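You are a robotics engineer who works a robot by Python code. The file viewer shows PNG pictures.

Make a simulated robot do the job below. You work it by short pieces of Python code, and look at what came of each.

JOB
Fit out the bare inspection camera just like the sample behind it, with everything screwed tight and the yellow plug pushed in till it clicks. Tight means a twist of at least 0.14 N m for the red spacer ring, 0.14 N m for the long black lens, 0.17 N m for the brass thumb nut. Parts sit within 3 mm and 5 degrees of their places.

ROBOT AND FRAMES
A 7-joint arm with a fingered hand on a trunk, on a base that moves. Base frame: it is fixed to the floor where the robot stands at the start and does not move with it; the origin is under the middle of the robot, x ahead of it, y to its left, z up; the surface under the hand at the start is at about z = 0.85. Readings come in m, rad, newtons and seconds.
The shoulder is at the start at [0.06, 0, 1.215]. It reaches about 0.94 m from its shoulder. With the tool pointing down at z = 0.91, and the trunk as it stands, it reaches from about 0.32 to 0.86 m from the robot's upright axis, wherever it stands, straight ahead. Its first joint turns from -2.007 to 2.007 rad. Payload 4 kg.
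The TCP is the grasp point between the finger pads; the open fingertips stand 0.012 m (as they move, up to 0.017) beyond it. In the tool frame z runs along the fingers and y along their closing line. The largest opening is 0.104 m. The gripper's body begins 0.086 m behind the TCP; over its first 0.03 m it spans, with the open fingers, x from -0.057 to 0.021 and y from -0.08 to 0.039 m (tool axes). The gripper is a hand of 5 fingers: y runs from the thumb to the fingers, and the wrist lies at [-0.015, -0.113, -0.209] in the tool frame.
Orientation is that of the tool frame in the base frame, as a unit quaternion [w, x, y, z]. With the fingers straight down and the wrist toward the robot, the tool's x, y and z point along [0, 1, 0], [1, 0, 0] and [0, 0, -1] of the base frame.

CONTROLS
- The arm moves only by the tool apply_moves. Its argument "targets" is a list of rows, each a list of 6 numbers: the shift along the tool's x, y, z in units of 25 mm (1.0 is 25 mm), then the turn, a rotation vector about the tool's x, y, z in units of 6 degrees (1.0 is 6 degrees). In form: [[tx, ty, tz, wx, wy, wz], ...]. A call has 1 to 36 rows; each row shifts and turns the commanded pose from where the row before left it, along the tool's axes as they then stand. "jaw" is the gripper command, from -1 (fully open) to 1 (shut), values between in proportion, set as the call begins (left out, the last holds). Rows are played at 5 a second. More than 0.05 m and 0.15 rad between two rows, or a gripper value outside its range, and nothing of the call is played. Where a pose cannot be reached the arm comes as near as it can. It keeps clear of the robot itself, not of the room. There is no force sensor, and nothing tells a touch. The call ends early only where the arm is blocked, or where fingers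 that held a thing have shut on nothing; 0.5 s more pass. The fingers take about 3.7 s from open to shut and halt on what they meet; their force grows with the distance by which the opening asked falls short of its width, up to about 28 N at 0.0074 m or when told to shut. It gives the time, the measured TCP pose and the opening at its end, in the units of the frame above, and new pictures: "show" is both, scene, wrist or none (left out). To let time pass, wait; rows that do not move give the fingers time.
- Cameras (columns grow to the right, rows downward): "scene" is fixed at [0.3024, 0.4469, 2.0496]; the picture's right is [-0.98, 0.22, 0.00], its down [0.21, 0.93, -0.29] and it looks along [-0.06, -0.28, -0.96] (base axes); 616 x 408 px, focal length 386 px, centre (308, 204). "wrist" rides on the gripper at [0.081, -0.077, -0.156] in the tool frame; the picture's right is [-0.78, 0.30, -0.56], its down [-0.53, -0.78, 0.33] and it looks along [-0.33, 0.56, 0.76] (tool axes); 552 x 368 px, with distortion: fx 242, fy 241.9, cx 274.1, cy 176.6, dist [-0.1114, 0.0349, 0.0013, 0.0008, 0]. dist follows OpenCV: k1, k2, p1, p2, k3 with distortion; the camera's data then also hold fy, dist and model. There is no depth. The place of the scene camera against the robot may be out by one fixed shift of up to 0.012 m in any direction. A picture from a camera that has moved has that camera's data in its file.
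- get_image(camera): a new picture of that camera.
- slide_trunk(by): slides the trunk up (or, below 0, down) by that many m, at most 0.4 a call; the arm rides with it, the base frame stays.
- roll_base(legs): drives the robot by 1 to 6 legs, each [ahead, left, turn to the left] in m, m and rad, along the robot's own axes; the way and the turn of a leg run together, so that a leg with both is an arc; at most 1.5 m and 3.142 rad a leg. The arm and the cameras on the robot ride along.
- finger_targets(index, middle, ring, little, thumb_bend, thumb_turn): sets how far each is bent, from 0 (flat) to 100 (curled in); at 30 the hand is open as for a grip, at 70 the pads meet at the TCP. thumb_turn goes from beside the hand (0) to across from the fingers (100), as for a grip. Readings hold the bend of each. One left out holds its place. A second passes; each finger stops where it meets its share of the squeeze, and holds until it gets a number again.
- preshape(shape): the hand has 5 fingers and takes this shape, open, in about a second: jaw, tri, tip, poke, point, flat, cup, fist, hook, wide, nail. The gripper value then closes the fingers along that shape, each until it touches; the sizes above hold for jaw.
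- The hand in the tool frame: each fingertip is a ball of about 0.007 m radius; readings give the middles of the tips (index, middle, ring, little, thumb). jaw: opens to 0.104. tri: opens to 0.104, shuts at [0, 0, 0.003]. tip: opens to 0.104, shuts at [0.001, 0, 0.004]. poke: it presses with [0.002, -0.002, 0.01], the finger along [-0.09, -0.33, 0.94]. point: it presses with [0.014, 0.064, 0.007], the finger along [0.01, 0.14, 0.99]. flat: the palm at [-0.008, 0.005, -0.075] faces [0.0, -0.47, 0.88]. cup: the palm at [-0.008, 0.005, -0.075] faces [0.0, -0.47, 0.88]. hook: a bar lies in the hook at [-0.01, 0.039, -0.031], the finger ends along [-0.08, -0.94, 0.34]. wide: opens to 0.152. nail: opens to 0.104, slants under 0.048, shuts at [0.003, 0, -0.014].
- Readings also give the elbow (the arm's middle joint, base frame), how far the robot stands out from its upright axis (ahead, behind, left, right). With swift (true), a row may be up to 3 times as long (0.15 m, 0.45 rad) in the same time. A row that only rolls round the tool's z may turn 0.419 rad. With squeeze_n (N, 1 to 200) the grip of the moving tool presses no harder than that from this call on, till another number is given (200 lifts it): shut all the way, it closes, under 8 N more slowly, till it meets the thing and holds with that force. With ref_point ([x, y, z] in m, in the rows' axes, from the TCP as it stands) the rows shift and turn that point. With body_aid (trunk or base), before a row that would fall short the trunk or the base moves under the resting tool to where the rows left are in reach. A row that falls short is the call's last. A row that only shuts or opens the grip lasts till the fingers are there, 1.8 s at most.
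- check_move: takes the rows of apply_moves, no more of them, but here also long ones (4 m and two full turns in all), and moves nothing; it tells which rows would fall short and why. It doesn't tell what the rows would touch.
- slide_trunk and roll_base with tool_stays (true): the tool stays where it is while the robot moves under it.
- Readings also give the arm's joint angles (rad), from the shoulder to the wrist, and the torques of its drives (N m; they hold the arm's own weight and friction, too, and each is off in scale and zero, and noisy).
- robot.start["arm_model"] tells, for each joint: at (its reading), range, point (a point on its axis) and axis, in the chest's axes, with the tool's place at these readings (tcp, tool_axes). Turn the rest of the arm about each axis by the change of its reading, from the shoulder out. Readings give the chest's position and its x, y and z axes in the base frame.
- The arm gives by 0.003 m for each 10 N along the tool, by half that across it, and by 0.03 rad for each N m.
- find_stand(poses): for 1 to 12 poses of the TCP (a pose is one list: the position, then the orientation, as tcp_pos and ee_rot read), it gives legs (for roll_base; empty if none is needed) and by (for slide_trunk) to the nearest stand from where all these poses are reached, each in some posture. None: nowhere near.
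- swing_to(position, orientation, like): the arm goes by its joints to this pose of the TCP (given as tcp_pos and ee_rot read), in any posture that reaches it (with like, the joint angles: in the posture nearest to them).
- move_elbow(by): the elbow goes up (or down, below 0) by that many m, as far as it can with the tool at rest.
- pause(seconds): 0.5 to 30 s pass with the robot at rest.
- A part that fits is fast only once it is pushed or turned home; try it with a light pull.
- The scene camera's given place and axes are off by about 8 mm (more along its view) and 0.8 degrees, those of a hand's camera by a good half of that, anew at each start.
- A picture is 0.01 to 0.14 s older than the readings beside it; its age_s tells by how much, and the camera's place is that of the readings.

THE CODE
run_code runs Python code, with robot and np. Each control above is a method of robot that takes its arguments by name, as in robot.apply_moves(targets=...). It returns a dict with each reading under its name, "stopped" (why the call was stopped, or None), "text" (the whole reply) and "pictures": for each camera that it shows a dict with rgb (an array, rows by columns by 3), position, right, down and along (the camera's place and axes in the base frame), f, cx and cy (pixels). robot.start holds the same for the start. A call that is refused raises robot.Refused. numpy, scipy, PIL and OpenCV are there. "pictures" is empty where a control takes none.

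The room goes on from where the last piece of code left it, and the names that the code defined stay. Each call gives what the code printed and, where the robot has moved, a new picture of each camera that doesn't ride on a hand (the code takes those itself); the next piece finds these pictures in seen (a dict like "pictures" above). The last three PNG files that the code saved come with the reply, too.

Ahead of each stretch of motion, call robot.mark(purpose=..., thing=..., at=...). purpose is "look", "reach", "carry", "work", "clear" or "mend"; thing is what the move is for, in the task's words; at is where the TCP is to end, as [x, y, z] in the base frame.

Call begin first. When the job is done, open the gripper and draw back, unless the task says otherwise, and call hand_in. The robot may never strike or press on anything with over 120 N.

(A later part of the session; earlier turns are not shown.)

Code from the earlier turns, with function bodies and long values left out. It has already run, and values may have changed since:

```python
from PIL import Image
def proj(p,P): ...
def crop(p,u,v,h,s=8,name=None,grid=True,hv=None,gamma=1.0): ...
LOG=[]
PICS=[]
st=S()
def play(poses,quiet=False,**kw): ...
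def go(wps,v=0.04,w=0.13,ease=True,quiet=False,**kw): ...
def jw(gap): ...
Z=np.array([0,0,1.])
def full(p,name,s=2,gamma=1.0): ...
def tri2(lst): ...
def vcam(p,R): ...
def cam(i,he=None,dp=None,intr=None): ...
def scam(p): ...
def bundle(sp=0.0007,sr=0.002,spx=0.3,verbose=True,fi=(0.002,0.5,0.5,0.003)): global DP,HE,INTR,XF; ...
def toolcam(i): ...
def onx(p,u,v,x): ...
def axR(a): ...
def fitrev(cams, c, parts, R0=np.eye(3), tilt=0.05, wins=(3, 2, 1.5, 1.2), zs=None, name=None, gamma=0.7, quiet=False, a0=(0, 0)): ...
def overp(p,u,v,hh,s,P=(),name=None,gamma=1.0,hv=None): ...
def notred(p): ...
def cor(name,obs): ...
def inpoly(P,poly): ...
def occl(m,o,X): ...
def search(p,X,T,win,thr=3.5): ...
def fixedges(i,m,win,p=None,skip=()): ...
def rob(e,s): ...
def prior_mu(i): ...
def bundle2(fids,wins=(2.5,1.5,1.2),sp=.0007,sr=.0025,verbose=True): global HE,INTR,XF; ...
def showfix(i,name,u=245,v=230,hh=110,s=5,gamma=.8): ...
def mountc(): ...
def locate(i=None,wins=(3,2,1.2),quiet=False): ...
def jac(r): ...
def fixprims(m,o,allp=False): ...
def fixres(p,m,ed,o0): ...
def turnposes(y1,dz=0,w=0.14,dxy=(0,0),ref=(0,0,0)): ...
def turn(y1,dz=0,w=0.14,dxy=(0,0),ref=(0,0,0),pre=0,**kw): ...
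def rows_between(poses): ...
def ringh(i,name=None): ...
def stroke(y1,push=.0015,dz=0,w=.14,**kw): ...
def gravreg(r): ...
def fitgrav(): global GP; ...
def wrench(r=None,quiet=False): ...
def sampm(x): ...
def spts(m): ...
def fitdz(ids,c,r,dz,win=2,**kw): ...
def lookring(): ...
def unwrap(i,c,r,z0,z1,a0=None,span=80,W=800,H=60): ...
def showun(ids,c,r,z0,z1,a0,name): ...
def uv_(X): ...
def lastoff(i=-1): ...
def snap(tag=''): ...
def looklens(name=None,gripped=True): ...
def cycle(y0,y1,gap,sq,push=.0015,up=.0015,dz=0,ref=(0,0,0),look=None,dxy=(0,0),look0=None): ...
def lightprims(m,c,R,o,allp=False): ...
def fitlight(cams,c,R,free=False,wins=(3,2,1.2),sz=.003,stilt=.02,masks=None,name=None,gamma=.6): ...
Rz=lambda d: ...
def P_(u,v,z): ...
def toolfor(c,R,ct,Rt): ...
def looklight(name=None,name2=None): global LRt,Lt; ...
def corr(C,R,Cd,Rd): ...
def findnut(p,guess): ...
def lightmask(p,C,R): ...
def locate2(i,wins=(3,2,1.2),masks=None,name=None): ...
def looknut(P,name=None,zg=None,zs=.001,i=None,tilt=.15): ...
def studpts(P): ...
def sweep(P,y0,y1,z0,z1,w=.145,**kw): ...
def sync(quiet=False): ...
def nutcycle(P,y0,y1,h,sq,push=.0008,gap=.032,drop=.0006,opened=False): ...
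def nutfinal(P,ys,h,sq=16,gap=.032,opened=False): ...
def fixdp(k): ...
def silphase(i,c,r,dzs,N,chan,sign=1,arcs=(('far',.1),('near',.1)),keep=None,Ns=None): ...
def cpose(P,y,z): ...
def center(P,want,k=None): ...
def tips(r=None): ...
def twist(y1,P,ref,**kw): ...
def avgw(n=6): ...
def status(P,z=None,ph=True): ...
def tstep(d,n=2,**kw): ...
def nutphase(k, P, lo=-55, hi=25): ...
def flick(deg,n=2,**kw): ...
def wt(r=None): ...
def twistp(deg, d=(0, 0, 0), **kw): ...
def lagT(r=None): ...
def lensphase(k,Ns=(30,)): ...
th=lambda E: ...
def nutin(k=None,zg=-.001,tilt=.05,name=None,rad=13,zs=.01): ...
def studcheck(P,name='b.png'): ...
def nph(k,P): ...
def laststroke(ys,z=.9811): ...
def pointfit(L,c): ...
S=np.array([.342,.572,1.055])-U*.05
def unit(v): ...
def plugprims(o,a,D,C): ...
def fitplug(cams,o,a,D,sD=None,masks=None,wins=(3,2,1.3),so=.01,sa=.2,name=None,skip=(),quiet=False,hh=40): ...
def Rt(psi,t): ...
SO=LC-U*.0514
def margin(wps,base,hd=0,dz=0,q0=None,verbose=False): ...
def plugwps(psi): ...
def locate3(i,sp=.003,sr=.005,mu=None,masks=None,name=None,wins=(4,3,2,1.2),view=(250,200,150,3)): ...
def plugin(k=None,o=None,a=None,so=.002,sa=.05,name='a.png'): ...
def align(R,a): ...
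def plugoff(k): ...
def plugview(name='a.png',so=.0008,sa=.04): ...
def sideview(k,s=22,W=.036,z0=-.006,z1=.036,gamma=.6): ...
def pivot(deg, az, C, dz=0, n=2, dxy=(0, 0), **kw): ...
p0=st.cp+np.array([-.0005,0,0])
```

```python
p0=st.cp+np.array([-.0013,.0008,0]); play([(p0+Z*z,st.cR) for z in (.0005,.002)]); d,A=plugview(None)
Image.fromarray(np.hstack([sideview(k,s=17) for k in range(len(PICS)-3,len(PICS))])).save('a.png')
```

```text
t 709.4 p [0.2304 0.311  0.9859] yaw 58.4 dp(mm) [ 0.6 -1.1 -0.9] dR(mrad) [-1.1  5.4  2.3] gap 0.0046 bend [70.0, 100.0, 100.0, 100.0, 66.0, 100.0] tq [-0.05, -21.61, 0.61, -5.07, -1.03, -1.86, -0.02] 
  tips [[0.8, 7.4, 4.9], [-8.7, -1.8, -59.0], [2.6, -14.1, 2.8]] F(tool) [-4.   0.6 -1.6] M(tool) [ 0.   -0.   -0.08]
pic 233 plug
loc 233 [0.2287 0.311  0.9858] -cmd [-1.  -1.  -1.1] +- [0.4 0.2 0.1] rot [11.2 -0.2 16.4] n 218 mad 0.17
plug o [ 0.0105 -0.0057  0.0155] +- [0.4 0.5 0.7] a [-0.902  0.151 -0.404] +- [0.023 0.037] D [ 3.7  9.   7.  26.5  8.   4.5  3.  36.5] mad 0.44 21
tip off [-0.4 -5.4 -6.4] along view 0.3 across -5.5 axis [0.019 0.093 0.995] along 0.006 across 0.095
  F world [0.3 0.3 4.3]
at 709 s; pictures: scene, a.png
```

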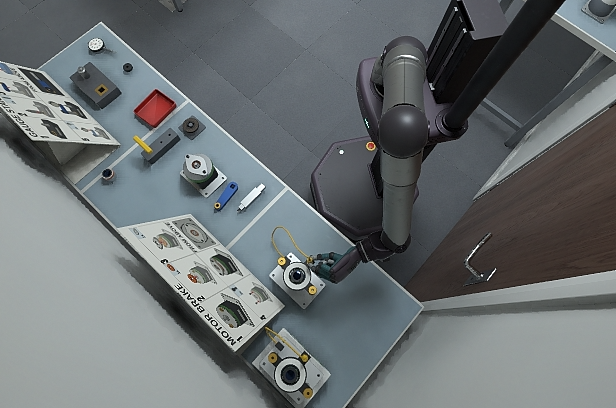

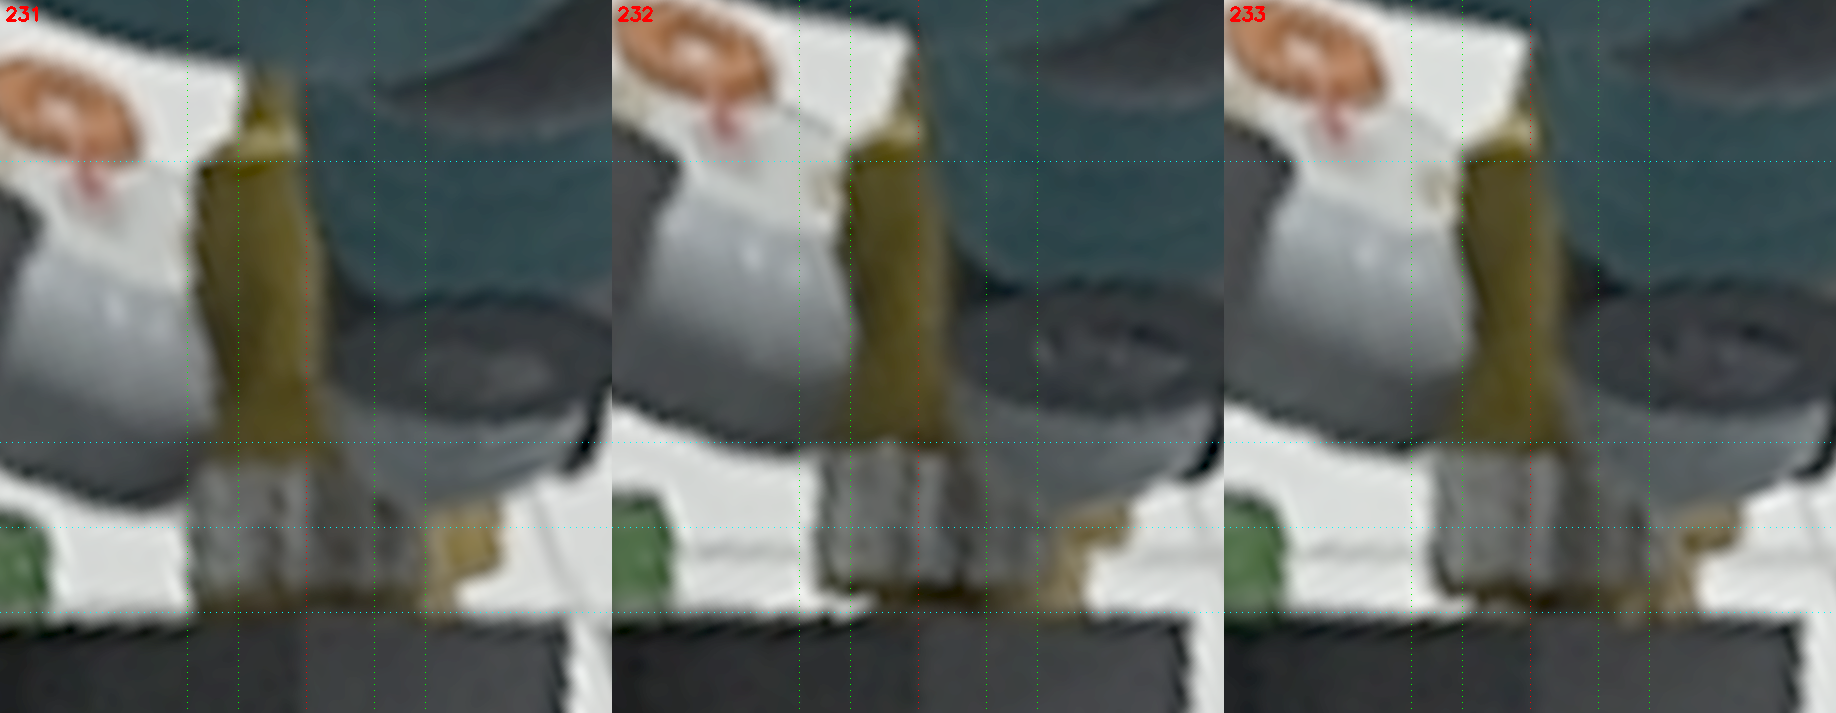

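```python
import inspect
print(st.cp, st.cR, st.po, st.pa)
print(st.r['text'])
for k in range(226,len(PICS)):
    p=PICS[k]; c=cam(k); print(k, p.get('tag'), 'meas',np.round(p['tp'],4),'cmd',np.round(p['cp'],4),'loc',np.round(c['tp'],4))
from PIL import Image
Image.fromarray(np.hstack([sideview(k,s=12) for k in (229,230,231,232,233)])).save('a.png')
full(PICS[233],'b.png')
```

```text
[0.2297 0.312  0.9869] [[-0.2929  0.5243  0.7996]
 [ 0.238   0.8499 -0.4701]
 [-0.926   0.0526 -0.3737]] [ 0.0105 -0.0057  0.0155] [-0.9021  0.1514 -0.4042]
clock: 709.4
tcp_pos: [0.2304, 0.311, 0.9859]
ee_rot: [0.542, 0.239, 0.795, -0.132]
finger_gap: 0.0046
shape: tip
bend: [70.0, 100.0, 100.0, 100.0, 66.0, 100.0]
fingertips: [[0.0008, 0.0074, 0.0049], [-0.0087, -0.0018, -0.059], [-0.0249, -0.0048, -0.0663], [-0.0374, -0.0063, -0.0708], [0.0026, -0.0141, 0.0028]]
joint angles: [-1.126, 1.049, 0.241, 1.7, 1.182, -1.316, -1.758]
joint torques: [-0.05, -21.61, 0.61, -5.07, -1.03, -1.86, -0.02]
elbow: [0.0268, 0.1524, 1.3867]
joints allow a turn about the tool's z of: [2.269, -0.873]
trunk travel left (down, up): [-0.795, 0.195]
robot x, y, heading: [-0.1633, -0.1201, -0.007]
stands out: [0.41, 0.276, 0.509, 0.276]
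chest position: [-0.1635, -0.1159, 1.2152]
chest axes: [[1.0, -0.0031, -0.0006], [0.0031, 1.0, -0.0025], [0.0006, 0.0025, 1.0]]
226 plug meas [0.2304 0.3143 0.9909] cmd [0.2304 0.3123 0.9881] loc [0.2271 0.3122 0.9899]
227 plug meas [0.2292 0.3136 0.9899] cmd [0.2305 0.3125 0.9854] loc [0.2271 0.3125 0.9885]
228 plug meas [0.2302 0.3137 0.9884] cmd [0.2307 0.3117 0.9835] loc [0.2272 0.3121 0.9881]
229 plug meas [0.2295 0.314  0.9873] cmd [0.2313 0.3116 0.9815] loc [0.2275 0.3125 0.9866]
230 plug meas [0.2313 0.3129 0.9848] cmd [0.2314 0.3116 0.979 ] loc [0.2295 0.3119 0.9835]
231 plug meas [0.2291 0.313  0.9839] cmd [0.2316 0.3112 0.9763] loc [0.2297 0.3123 0.9824]
232 plug meas [0.231  0.3118 0.9867] cmd [0.2311 0.3113 0.9848] loc [0.2288 0.311  0.9857]
233 plug meas [0.2312 0.3125 0.988 ] cmd [0.2297 0.312  0.9869] loc [0.2287 0.311  0.9858]
at 709 s; pictures: b.png
```

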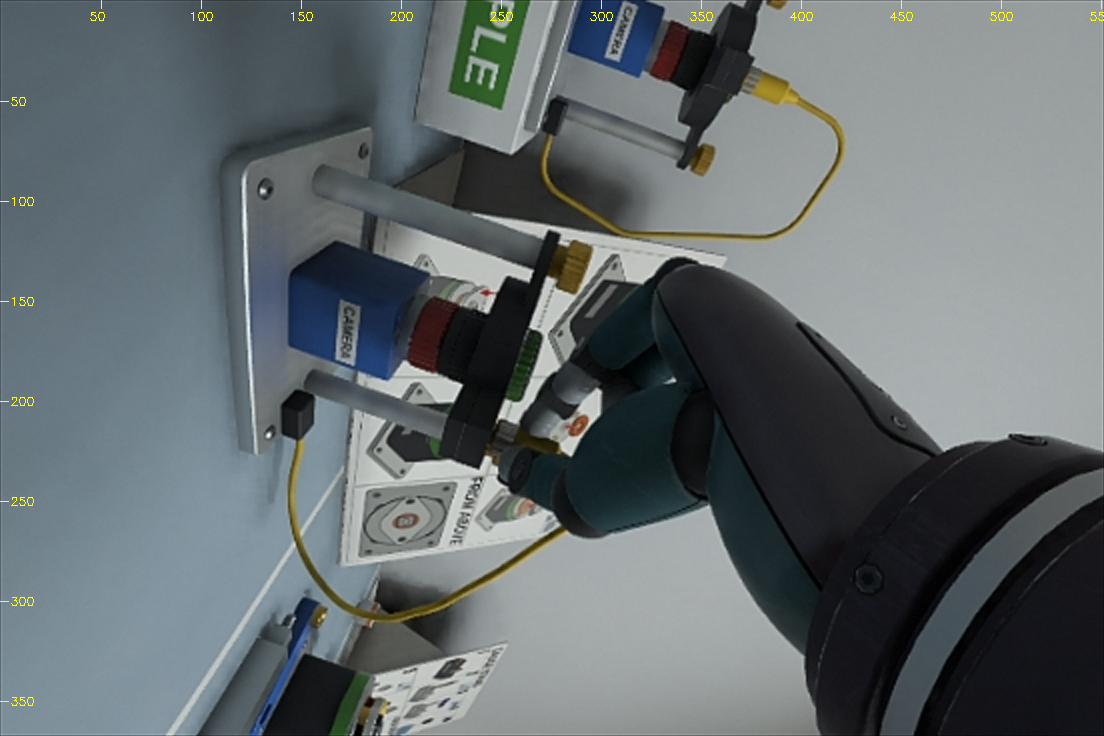

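```python
im=np.hstack([sideview(k,s=9) for k in (229,230,231,232,233)])
Image.fromarray(im).save('c.png'); print(im.shape)
```

```text
(377, 1620, 3)
at 709 s; pictures: c.png
```

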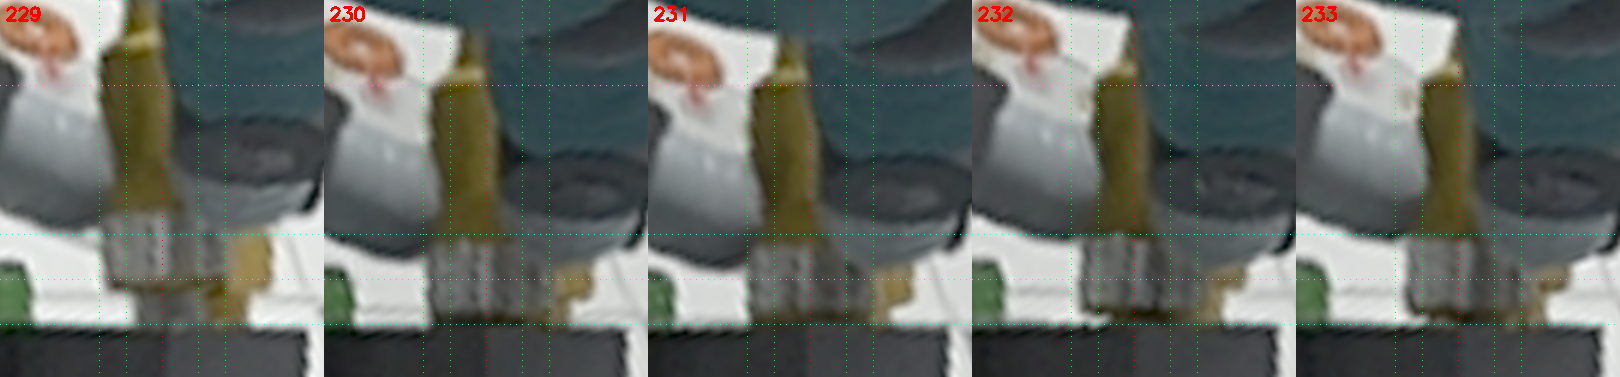

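```python
tgt=np.array([0.2308,0.3122,0.9765])
robot.mark(purpose="work",thing="yellow plug",at=[0.2297,0.3123,0.9824])
go([(tgt,st.cR)],v=.003,ease=False)
plugview(None)
k=len(PICS)-1; print(k,cam(k)['tp'])
Image.fromarray(np.hstack([sideview(j,s=14) for j in (231,233,k)])).save('c.png')
```

```text
t 710.7 p [0.2294 0.3133 0.9815] yaw 58.4 dp(mm) [-1.4  1.1  5. ] dR(mrad) [ 1.3 -8.3  0.4] gap 0.0052 bend [70.0, 100.0, 100.0, 100.0, 66.0, 100.0] tq [1.26, -13.92, 0.92, -2.28, 0.18, 1.3, 0.5] 
  tips [[1.5, 6.5, 3.7], [-8.7, -1.8, -59.0], [-1.2, -14.1, 3.1]] F(tool) [10.4  2.4  7.3] M(tool) [-0.1   0.07 -0.05]
pic 234 plug
loc 234 [0.229  0.3135 0.9812] -cmd [-1.9  1.6  4.5] +- [0.5 0.2 0.2] rot [11.9 -7.2 11.7] n 157 mad 0.16
plug o [ 0.0102 -0.006   0.0153] +- [0.4 0.6 0.7] a [-0.899  0.163 -0.406] +- [0.023 0.036] D [ 3.7  9.   7.  26.5  8.   4.5  3.  36.5] mad 0.52 22
tip off [ -0.3  -3.3 -10.7] along view 0.2 across -3.3 axis [0.016 0.103 0.995] along -0.000 across 0.104
  F world [  4.1   1.1 -12.2]
234 [0.229  0.3135 0.9812]
at 711 s; pictures: scene, c.png
```

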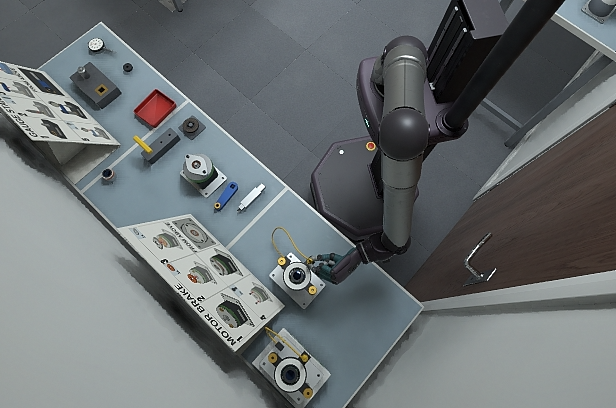

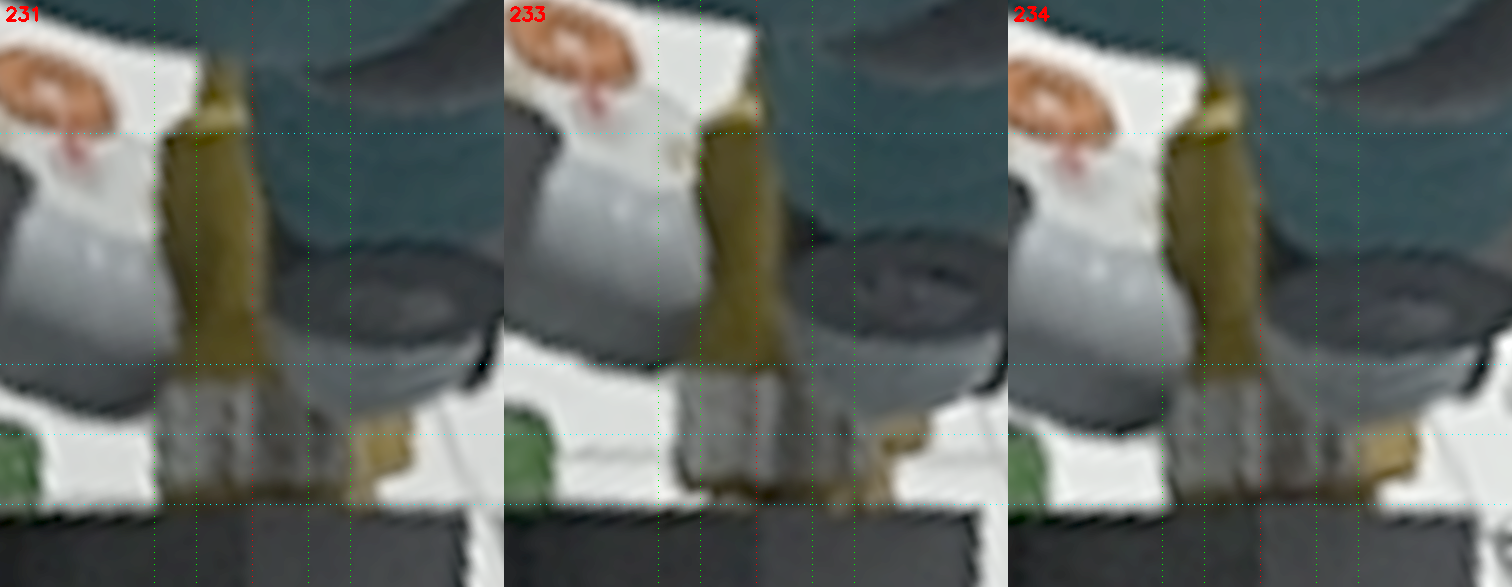

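```python
c=cam(234)
T=c['tp']+np.array(st.r['fingertips'])@c['tR'].T
print('tips rel socket (mm)',((T-SO)*1e3).round(1))
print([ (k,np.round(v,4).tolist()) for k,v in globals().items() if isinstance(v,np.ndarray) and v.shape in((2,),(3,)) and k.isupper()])
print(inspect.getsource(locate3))
for j in (229,230,231,232,233,234):
    c=cam(j); print(j,[k for k in PICS[j].keys()] if j==229 else '')
for L in LOG[-12:]:
    print(L['clock'],L['cp'].round(4),wrench(L,True).round(2),L['finger_gap'],tips(L)[[0,2]].tolist())
```

```text
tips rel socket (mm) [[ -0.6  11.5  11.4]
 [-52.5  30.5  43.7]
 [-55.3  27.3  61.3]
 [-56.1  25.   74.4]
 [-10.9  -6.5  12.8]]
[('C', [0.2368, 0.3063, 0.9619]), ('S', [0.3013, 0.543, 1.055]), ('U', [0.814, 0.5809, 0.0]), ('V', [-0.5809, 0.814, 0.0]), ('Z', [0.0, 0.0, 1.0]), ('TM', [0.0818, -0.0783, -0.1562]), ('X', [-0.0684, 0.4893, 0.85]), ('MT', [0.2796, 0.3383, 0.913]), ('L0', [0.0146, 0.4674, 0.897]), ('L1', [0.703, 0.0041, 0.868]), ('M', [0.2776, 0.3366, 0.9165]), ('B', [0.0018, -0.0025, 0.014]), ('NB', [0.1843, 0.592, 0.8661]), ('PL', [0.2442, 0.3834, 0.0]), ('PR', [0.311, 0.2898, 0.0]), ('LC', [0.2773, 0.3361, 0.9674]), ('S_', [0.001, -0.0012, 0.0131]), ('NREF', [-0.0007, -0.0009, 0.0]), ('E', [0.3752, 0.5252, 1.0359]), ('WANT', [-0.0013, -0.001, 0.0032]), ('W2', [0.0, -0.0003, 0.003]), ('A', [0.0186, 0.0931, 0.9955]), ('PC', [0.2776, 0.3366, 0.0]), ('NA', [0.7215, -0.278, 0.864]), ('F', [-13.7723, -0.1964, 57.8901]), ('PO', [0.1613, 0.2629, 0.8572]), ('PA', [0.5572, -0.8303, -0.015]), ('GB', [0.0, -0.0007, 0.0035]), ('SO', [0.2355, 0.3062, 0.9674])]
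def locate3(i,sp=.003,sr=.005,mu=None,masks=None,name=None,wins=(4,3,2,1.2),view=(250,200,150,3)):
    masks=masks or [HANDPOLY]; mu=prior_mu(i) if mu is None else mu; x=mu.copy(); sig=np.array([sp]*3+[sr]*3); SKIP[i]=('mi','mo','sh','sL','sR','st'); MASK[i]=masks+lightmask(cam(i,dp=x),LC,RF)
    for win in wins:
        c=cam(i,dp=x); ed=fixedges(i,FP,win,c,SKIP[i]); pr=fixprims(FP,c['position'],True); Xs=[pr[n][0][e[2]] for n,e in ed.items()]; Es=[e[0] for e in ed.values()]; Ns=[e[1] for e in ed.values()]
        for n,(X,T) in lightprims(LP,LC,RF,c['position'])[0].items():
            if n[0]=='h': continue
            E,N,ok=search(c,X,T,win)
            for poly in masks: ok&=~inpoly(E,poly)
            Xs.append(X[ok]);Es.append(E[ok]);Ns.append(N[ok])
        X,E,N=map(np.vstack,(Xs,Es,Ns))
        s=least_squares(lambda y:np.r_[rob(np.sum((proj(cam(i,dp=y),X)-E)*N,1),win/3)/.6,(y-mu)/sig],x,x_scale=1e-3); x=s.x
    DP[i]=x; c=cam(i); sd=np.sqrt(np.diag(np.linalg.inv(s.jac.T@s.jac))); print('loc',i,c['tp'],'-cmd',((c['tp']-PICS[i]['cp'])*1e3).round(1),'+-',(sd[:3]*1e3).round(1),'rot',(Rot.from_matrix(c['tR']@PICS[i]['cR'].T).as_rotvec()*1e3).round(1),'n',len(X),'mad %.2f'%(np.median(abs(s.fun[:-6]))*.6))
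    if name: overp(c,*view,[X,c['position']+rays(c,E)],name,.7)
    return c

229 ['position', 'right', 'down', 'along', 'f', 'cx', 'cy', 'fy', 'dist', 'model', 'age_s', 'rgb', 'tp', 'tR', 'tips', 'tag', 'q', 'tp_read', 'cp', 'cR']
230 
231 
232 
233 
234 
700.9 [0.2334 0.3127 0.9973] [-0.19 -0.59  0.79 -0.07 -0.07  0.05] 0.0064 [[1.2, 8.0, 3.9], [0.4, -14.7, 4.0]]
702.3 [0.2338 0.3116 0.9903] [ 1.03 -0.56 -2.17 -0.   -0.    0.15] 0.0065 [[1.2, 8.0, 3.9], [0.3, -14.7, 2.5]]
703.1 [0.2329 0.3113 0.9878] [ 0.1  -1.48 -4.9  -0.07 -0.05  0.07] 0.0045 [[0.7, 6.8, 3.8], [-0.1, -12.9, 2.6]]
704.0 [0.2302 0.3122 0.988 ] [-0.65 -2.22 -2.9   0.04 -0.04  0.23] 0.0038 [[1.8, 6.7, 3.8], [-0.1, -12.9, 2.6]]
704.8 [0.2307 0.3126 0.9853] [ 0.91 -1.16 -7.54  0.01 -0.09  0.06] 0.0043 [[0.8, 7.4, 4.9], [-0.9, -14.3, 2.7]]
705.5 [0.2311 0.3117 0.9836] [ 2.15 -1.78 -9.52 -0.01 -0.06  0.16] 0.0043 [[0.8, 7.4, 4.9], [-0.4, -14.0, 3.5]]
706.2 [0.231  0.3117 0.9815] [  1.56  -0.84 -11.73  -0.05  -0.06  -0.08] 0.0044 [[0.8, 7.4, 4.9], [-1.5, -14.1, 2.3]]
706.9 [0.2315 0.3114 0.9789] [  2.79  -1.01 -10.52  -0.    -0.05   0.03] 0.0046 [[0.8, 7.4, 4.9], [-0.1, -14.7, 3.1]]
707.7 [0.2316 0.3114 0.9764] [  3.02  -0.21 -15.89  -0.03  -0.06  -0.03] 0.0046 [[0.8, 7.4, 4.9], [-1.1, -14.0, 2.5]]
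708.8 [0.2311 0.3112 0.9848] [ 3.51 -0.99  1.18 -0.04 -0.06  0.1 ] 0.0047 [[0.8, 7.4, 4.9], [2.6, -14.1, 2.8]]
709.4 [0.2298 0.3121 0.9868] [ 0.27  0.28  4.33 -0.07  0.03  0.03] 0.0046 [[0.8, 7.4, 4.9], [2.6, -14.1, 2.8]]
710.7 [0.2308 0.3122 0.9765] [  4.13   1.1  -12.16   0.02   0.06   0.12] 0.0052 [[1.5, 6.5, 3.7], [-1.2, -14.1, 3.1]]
at 711 s; pictures: none, as the robot has not moved
```

```python
robot.mark(purpose="work",thing="yellow plug",at=[0.2295,0.3125,0.983])
go([(np.array([0.2297,0.3127,0.9812]),st.cR)],v=.003,ease=False)
wrench()
play([(np.array([0.2297,0.3125,0.9830]),st.cR)]*4,jaw=jw(.024))
plugview(None)
k=len(PICS)-1; print(k,cam(k)['tp'])
Image.fromarray(np.hstack([sideview(j,s=20) for j in (234,k)])).save('c.png')
```

```text
t 711.8 p [0.2262 0.3149 0.9795] yaw 58.5 dp(mm) [-3.5  2.2 -1.7] dR(mrad) [-2.7  3.4  3.4] gap 0.0029 bend [71.0, 94.0, 96.0, 98.0, 68.0, 100.0] tq [2.75, -20.35, -1.57, -4.15, -0.65, -1.89, -0.02] 
  t 711.8 F [ 5.2 -2.3  1.6] M [0.04 0.01 0.26] sd [0.88 1.1  0.74 0.1  0.14 0.25]
t 712.8 p [0.2303 0.3122 0.9825] yaw 58.4 dp(mm) [ 0.6 -0.3 -0.5] dR(mrad) [ 0.3 -0.3  1.1] gap 0.0229 bend [60.0, 93.0, 95.0, 96.0, 61.0, 100.0] tq [-0.04, -19.73, 1.04, -3.79, -0.56, -1.21, 0.06] 
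  tips [[0.3, 18.9, 3.9], [-8.2, -3.8, -46.7], [0.7, -20.9, 2.2]] F(tool) [-1.  -0.8 -0.4] M(tool) [-0.1   0.02 -0.1 ]
pic 235 plug
loc 235 [0.2295 0.3119 0.9826] -cmd [-0.4 -0.1 -0.5] +- [0.4 0.2 0.2] rot [10.2  0.6 12.3] n 174 mad 0.15
plug o [ 0.0097 -0.0052  0.0146] +- [0.4 0.6 0.7] a [-0.913  0.139 -0.383] +- [0.026 0.034] D [ 3.7  9.   7.  26.5  8.   4.5  3.  36.5] mad 0.66 22
tip off [ 0.  -3.7 -8.5] along view 0.5 across -3.7 axis [0.034 0.071 0.997] along 0.024 across 0.075
  F world [-0.4 -0.8  1.1]
235 [0.2295 0.3119 0.9826]
at 713 s; pictures: scene, c.png
```

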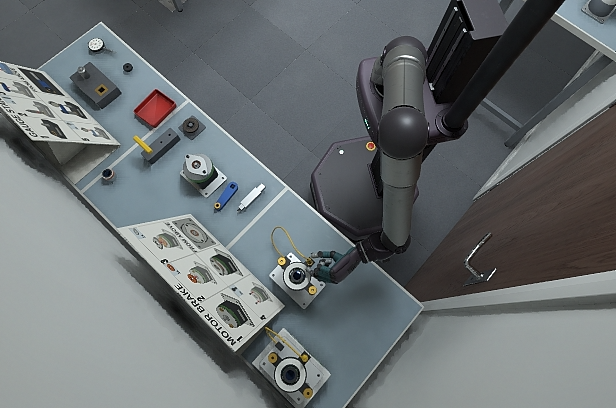

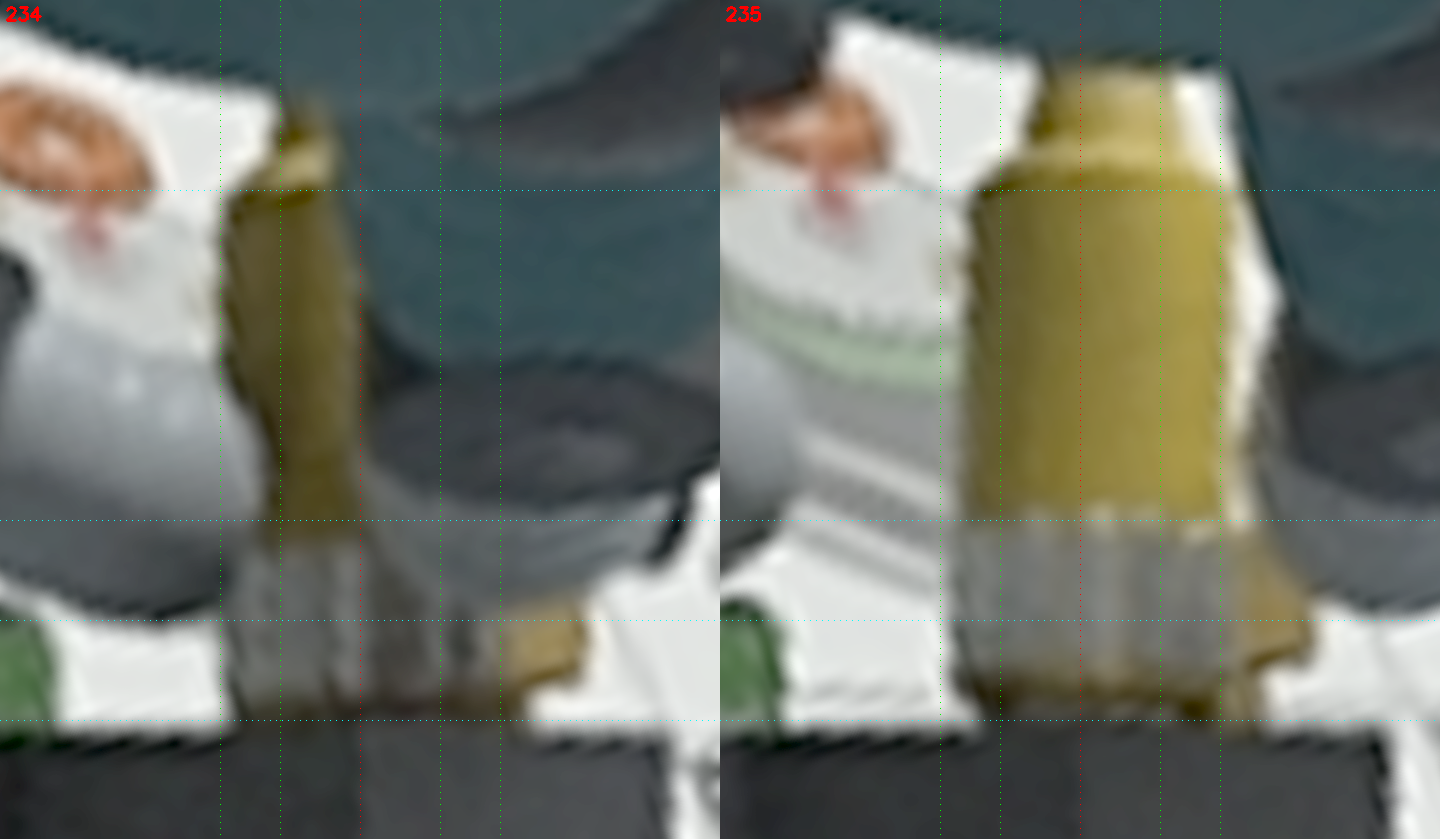

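```python
a=crop(PICS[235],380,42,26,14,gamma=.7); b=crop(PICS[235],258,218,32,11.375,gamma=.7)
print(a.shape,b.shape)
Image.fromarray(np.hstack([np.rot90(a),np.rot90(b)])).save('c.png')
full(PICS[235],'b.png')
```

```text
(728, 728, 3) (728, 728, 3)
at 713 s; pictures: c.png, b.png
```

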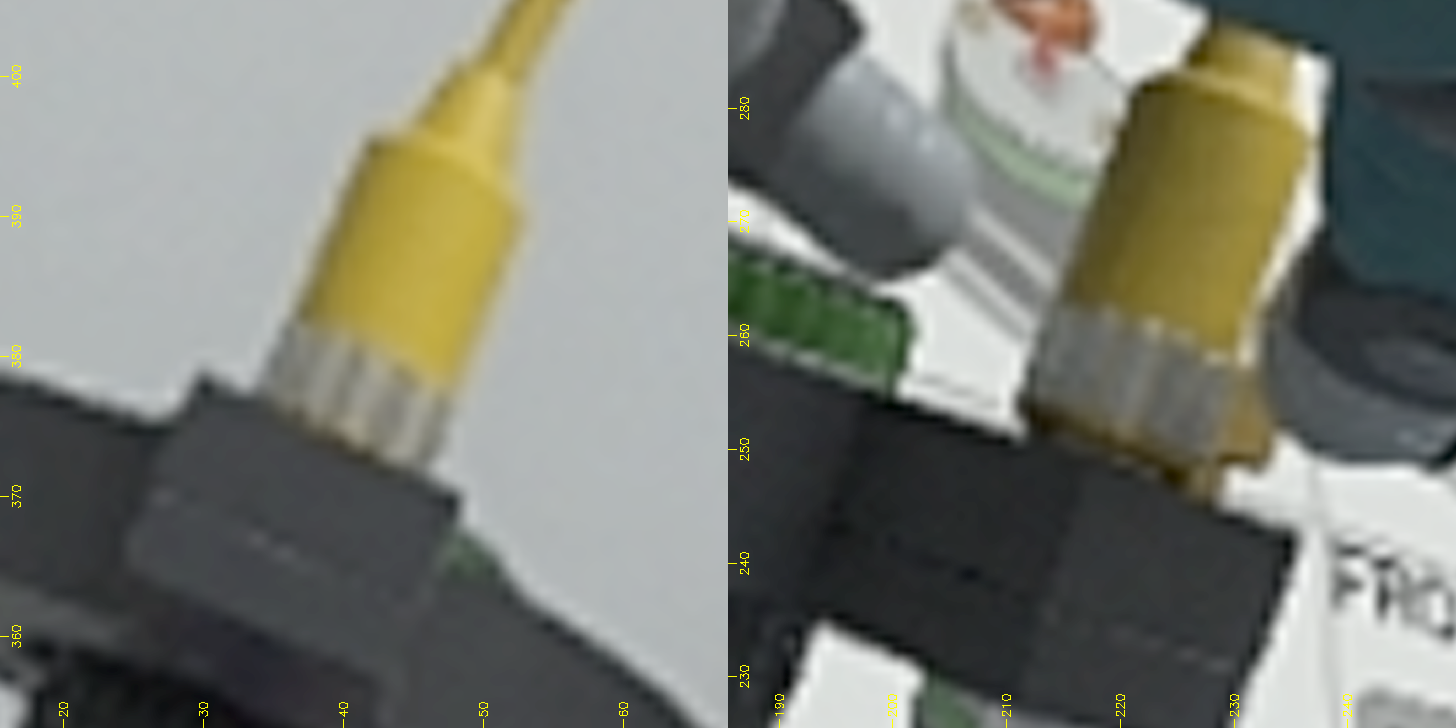

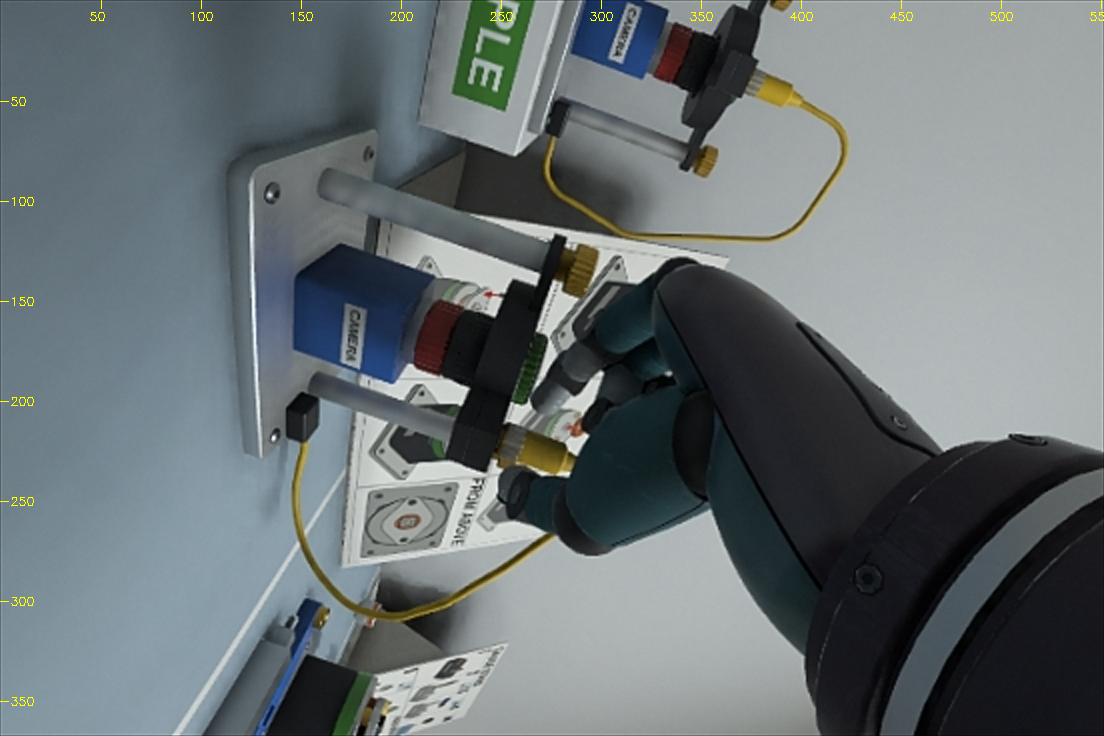

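```python
tgt=np.array([0.2346,0.3088,0.9875])
robot.mark(purpose="mend",thing="yellow plug",at=tgt.tolist())
go([(tgt,st.cR)],v=.004,ease=False)
k=snap('plug'); c=locate3(k,sp=.002,sr=.006)
T=c['tp']+np.array(st.r['fingertips'])@c['tR'].T
print('tips rel socket (mm)',((T-SO)*1e3).round(1)[[0,4]],'mid',((T[[0,4]].mean(0)-SO)*1e3).round(1)); wrench()
Image.fromarray(np.hstack([sideview(j,s=20) for j in (235,k)])).save('c.png')
```

```text
t 713.8 p [0.2343 0.3076 0.9866] yaw 58.3 dp(mm) [-0.3 -1.2 -0.9] dR(mrad) [-0.2  2.3  0.3] gap 0.0223 bend [60.0, 93.0, 95.0, 96.0, 61.0, 100.0] tq [0.41, -19.58, 0.76, -4.06, -0.6, -1.1, 0.03] 
pic 236 plug
loc 236 [0.2329 0.3089 0.9871] -cmd [-1.7  0.1 -0.4] +- [0.4 0.2 0.1] rot [ 9.6 -0.3 12.1] n 232 mad 0.20
tips rel socket (mm) [[ 10.2  17.1  19.1]
 [-10.2 -15.6  17.2]] mid [ 0.   0.8 18.2]
  t 713.8 F [ 0.8 -0.4  0.4] M [-0.08  0.07  0.13] sd [0.9  1.1  0.75 0.1  0.14 0.25]
at 714 s; pictures: scene, c.png
```

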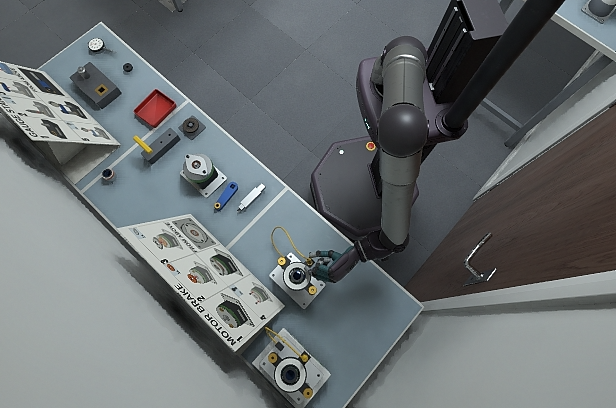

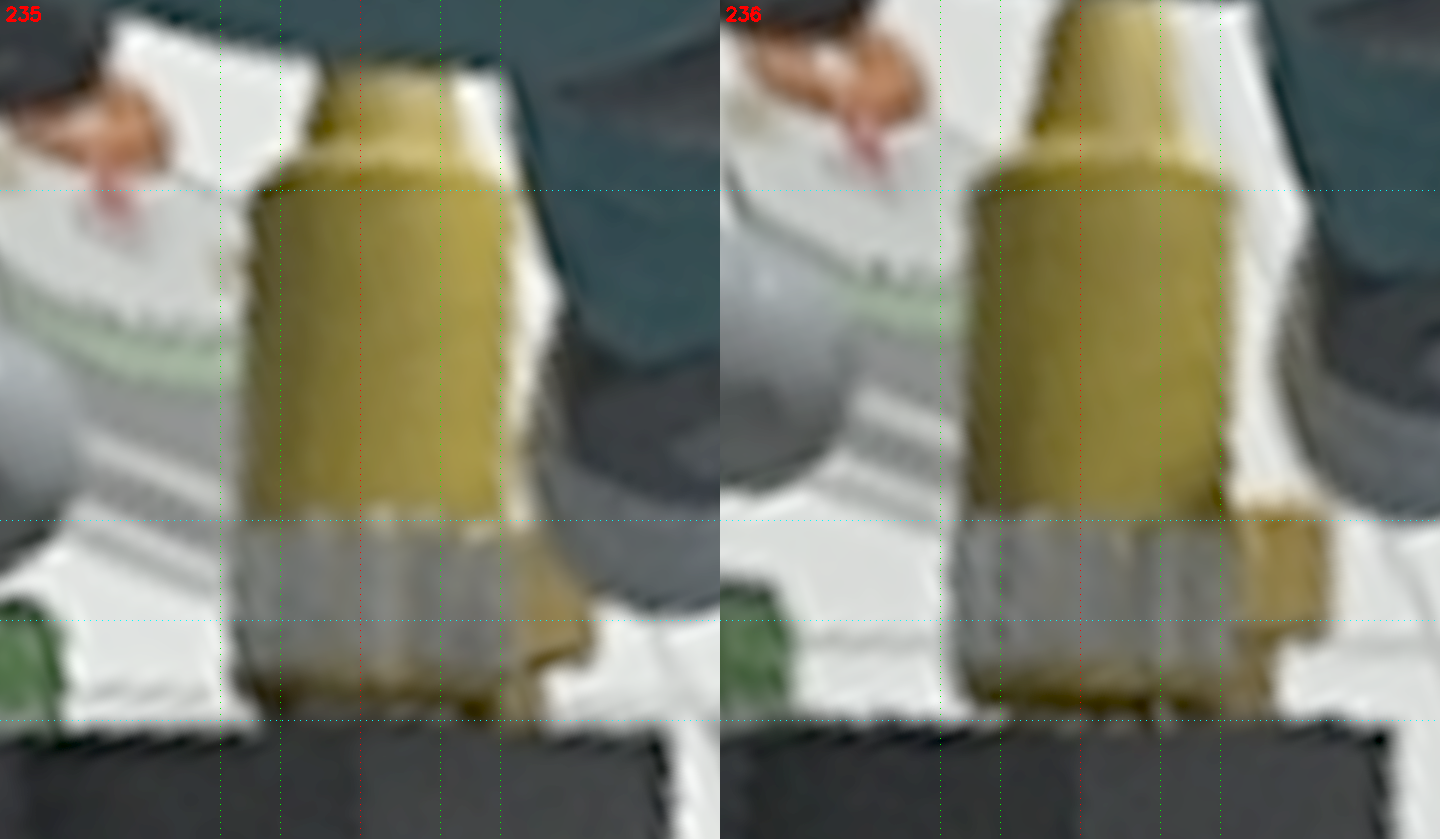

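```python
robot.mark(purpose="work",thing="yellow plug",at=[0.2335,0.3082,0.984])
play([(np.array([0.2349,0.3080,0.9875]),st.cR)]*4,jaw=1,squeeze_n=26)
wt(); wrench()
def look():
    wt(); wrench(); k=snap('plug'); c=locate3(k,sp=.003,sr=.006)
    T=c['tp']+np.array(st.r['fingertips'])@c['tR'].T
    print('tips rel socket (mm)',((T-SO)*1e3).round(1)[[0,4]].tolist(),'mid',((T[[0,4]].mean(0)-SO)*1e3).round(1)); return k
k1=look()
ks=[236,k1]
if st.r['finger_gap']>.006:
    go([(st.cp-Z*.007,st.cR)],v=.0025,ease=False); ks.append(look())
Image.fromarray(np.hstack([sideview(j,s=14) for j in ks])).save('c.png')
```

```text
t 715.7 p [0.2355 0.3089 0.9872] yaw 58.3 dp(mm) [ 0.6  0.9 -0.3] dR(mrad) [-0.2  2.3  0.3] gap 0.0054 bend [67.0, 99.0, 100.0, 100.0, 66.0, 100.0] tq [0.1, -19.16, 1.3, -3.73, -0.54, -1.11, 0.06] 
  tips [[0.6, 9.0, 3.4], [-7.8, -3.2, -55.8], [-0.4, -12.7, 2.8]] F(tool) [-0.5 -0.8 -0.1] M(tool) [-0.12  0.01 -0.11]
  t 715.7 F [-0.4 -0.8  0.5] M [-0.05  0.03  0.15] sd [0.9  1.1  0.75 0.1  0.14 0.25]
  tips [[0.6, 9.0, 3.4], [-7.8, -3.2, -55.8], [-0.4, -12.7, 2.8]] F(tool) [-0.5 -0.8 -0.1] M(tool) [-0.12  0.01 -0.11]
  t 715.7 F [-0.4 -0.8  0.5] M [-0.05  0.03  0.15] sd [0.9  1.1  0.75 0.1  0.14 0.25]
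pic 237 plug
loc 237 [0.2332 0.3079 0.9876] -cmd [-1.7 -0.1  0.1] +- [0.3 0.2 0.1] rot [10.4 -3.5 13. ] n 236 mad 0.20
tips rel socket (mm) [[4.9, 8.0, 18.9], [-6.4, -10.6, 18.7]] mid [-0.8 -1.3 18.8]
at 716 s; pictures: scene, c.png
```

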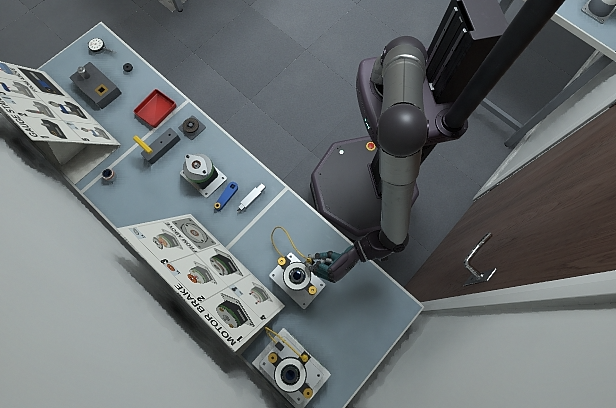

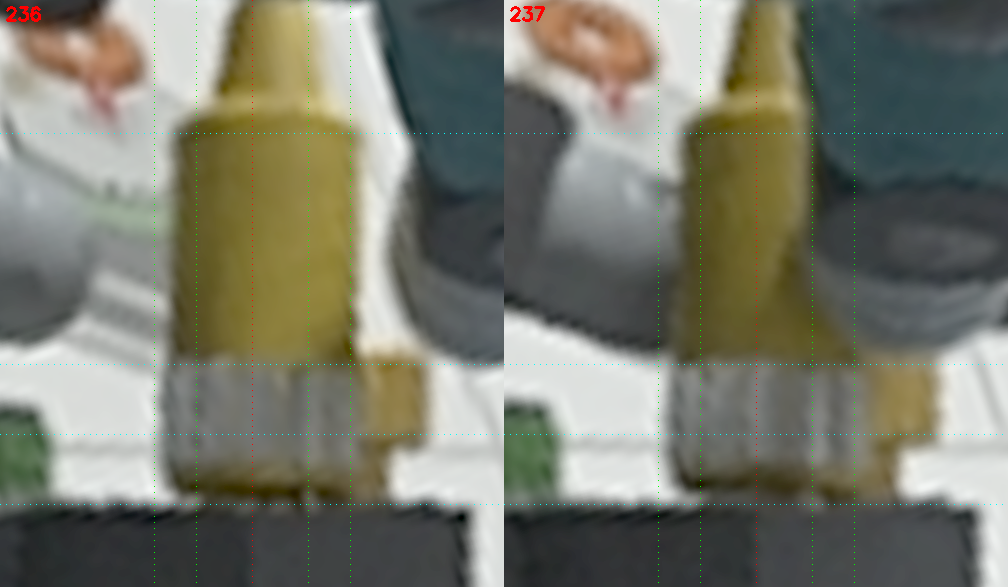

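```python
ks=[237]
go([(st.cp-Z*.006+[.0003,.0005,0],st.cR)],v=.002,ease=False); ks.append(look())
Image.fromarray(np.hstack([sideview(j,s=17) for j in ks])).save('c.png')
```

```text
t 716.9 p [0.2353 0.3096 0.9854] yaw 58.3 dp(mm) [0.1 1.1 3.9] dR(mrad) [ 3.7 -4.5 -1.2] gap 0.0053 bend [67.0, 100.0, 100.0, 100.0, 65.0, 100.0] tq [0.07, -13.59, 1.53, -1.93, 0.18, 0.86, 0.39] 
  tips [[0.6, 9.0, 3.4], [-7.7, -1.5, -57.5], [-2.3, -11.7, 2.2]] F(tool) [ 8.9 -0.4  4.7] M(tool) [-0.25 -0.03 -0.04]
  t 716.9 F [  1.   -0.4 -10. ] M [ 0.02 -0.06  0.25] sd [0.9  1.1  0.74 0.1  0.14 0.26]
pic 238 plug
loc 238 [0.2344 0.3096 0.9855] -cmd [-0.8  1.1  4. ] +- [0.3 0.2 0.1] rot [11.3 -2.9  8.3] n 208 mad 0.15
tips rel socket (mm) [[6.2, 9.6, 16.8], [-4.7, -8.2, 18.6]] mid [ 0.7  0.7 17.7]
at 717 s; pictures: scene, c.png
```

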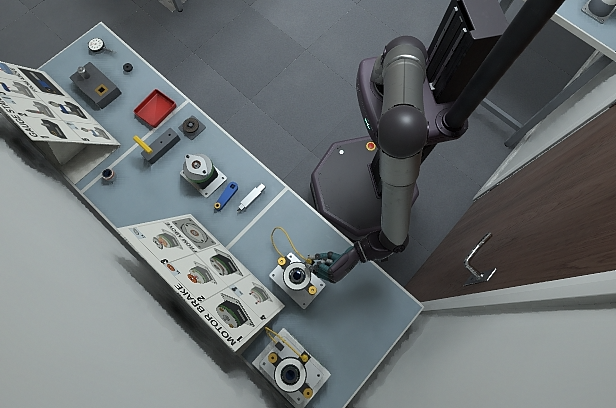

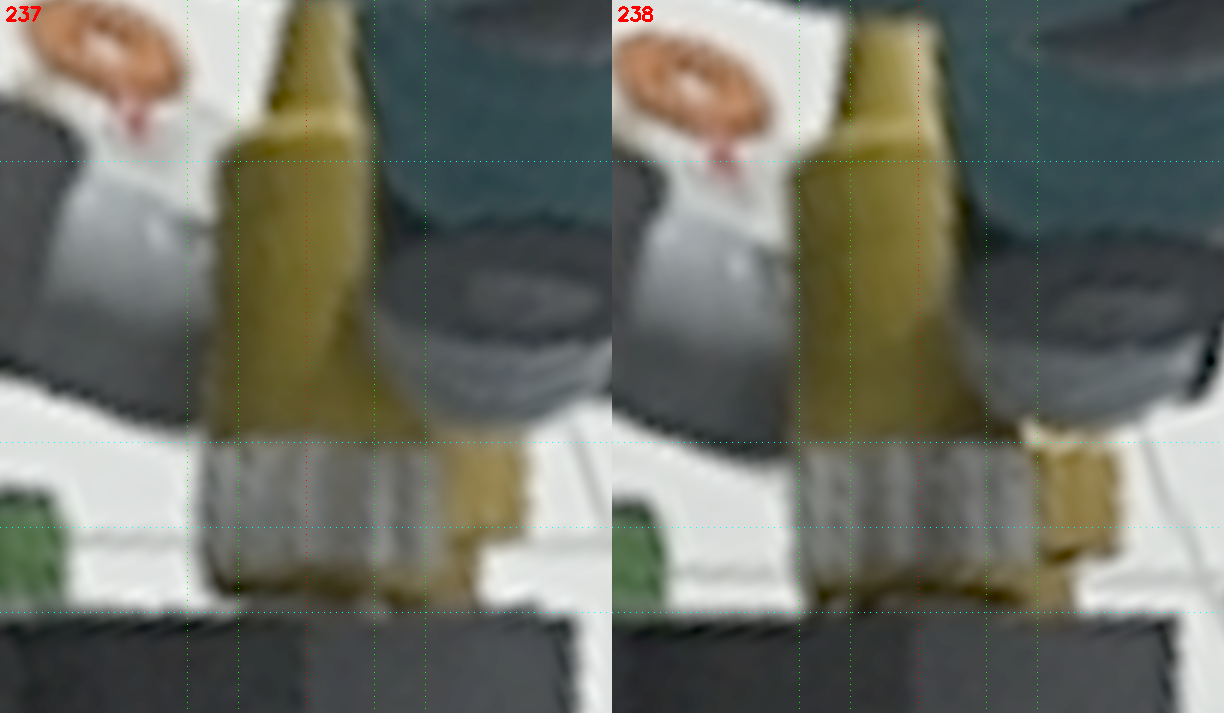

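```python
go([(st.cp-Z*.005-[.0003,.0007,0],st.cR)],v=.0017,ease=False); ks.append(look())
Image.fromarray(np.hstack([sideview(j,s=14) for j in [231]+ks[-2:]])).save('c.png')
```

```text
t 717.9 p [0.2342 0.3093 0.9838] yaw 58.2 dp(mm) [-0.7  1.5  7.3] dR(mrad) [  2.8 -11.7  -2.9] gap 0.0053 bend [67.0, 100.0, 100.0, 100.0, 65.0, 100.0] tq [0.55, -9.72, 2.24, -1.05, 0.92, 2.59, 0.58] 
  tips [[0.6, 9.0, 3.4], [-7.7, -1.5, -57.5], [-4.3, -11.9, 2.7]] F(tool) [16.7  1.1  8.2] M(tool) [ 0.01 -0.05 -0.1 ]
  t 717.9 F [  2.5   1.1 -18.5] M [-0.11  0.01  0.02] sd [0.9  1.11 0.74 0.1  0.14 0.26]
pic 239 plug
loc 239 [0.2345 0.3102 0.9831] -cmd [-0.4  2.4  6.6] +- [0.4 0.2 0.2] rot [11.  -6.3  6.1] n 176 mad 0.21
tips rel socket (mm) [[6.3, 10.2, 14.4], [-3.7, -8.5, 17.9]] mid [ 1.3  0.8 16.2]
at 718 s; pictures: scene, c.png
```

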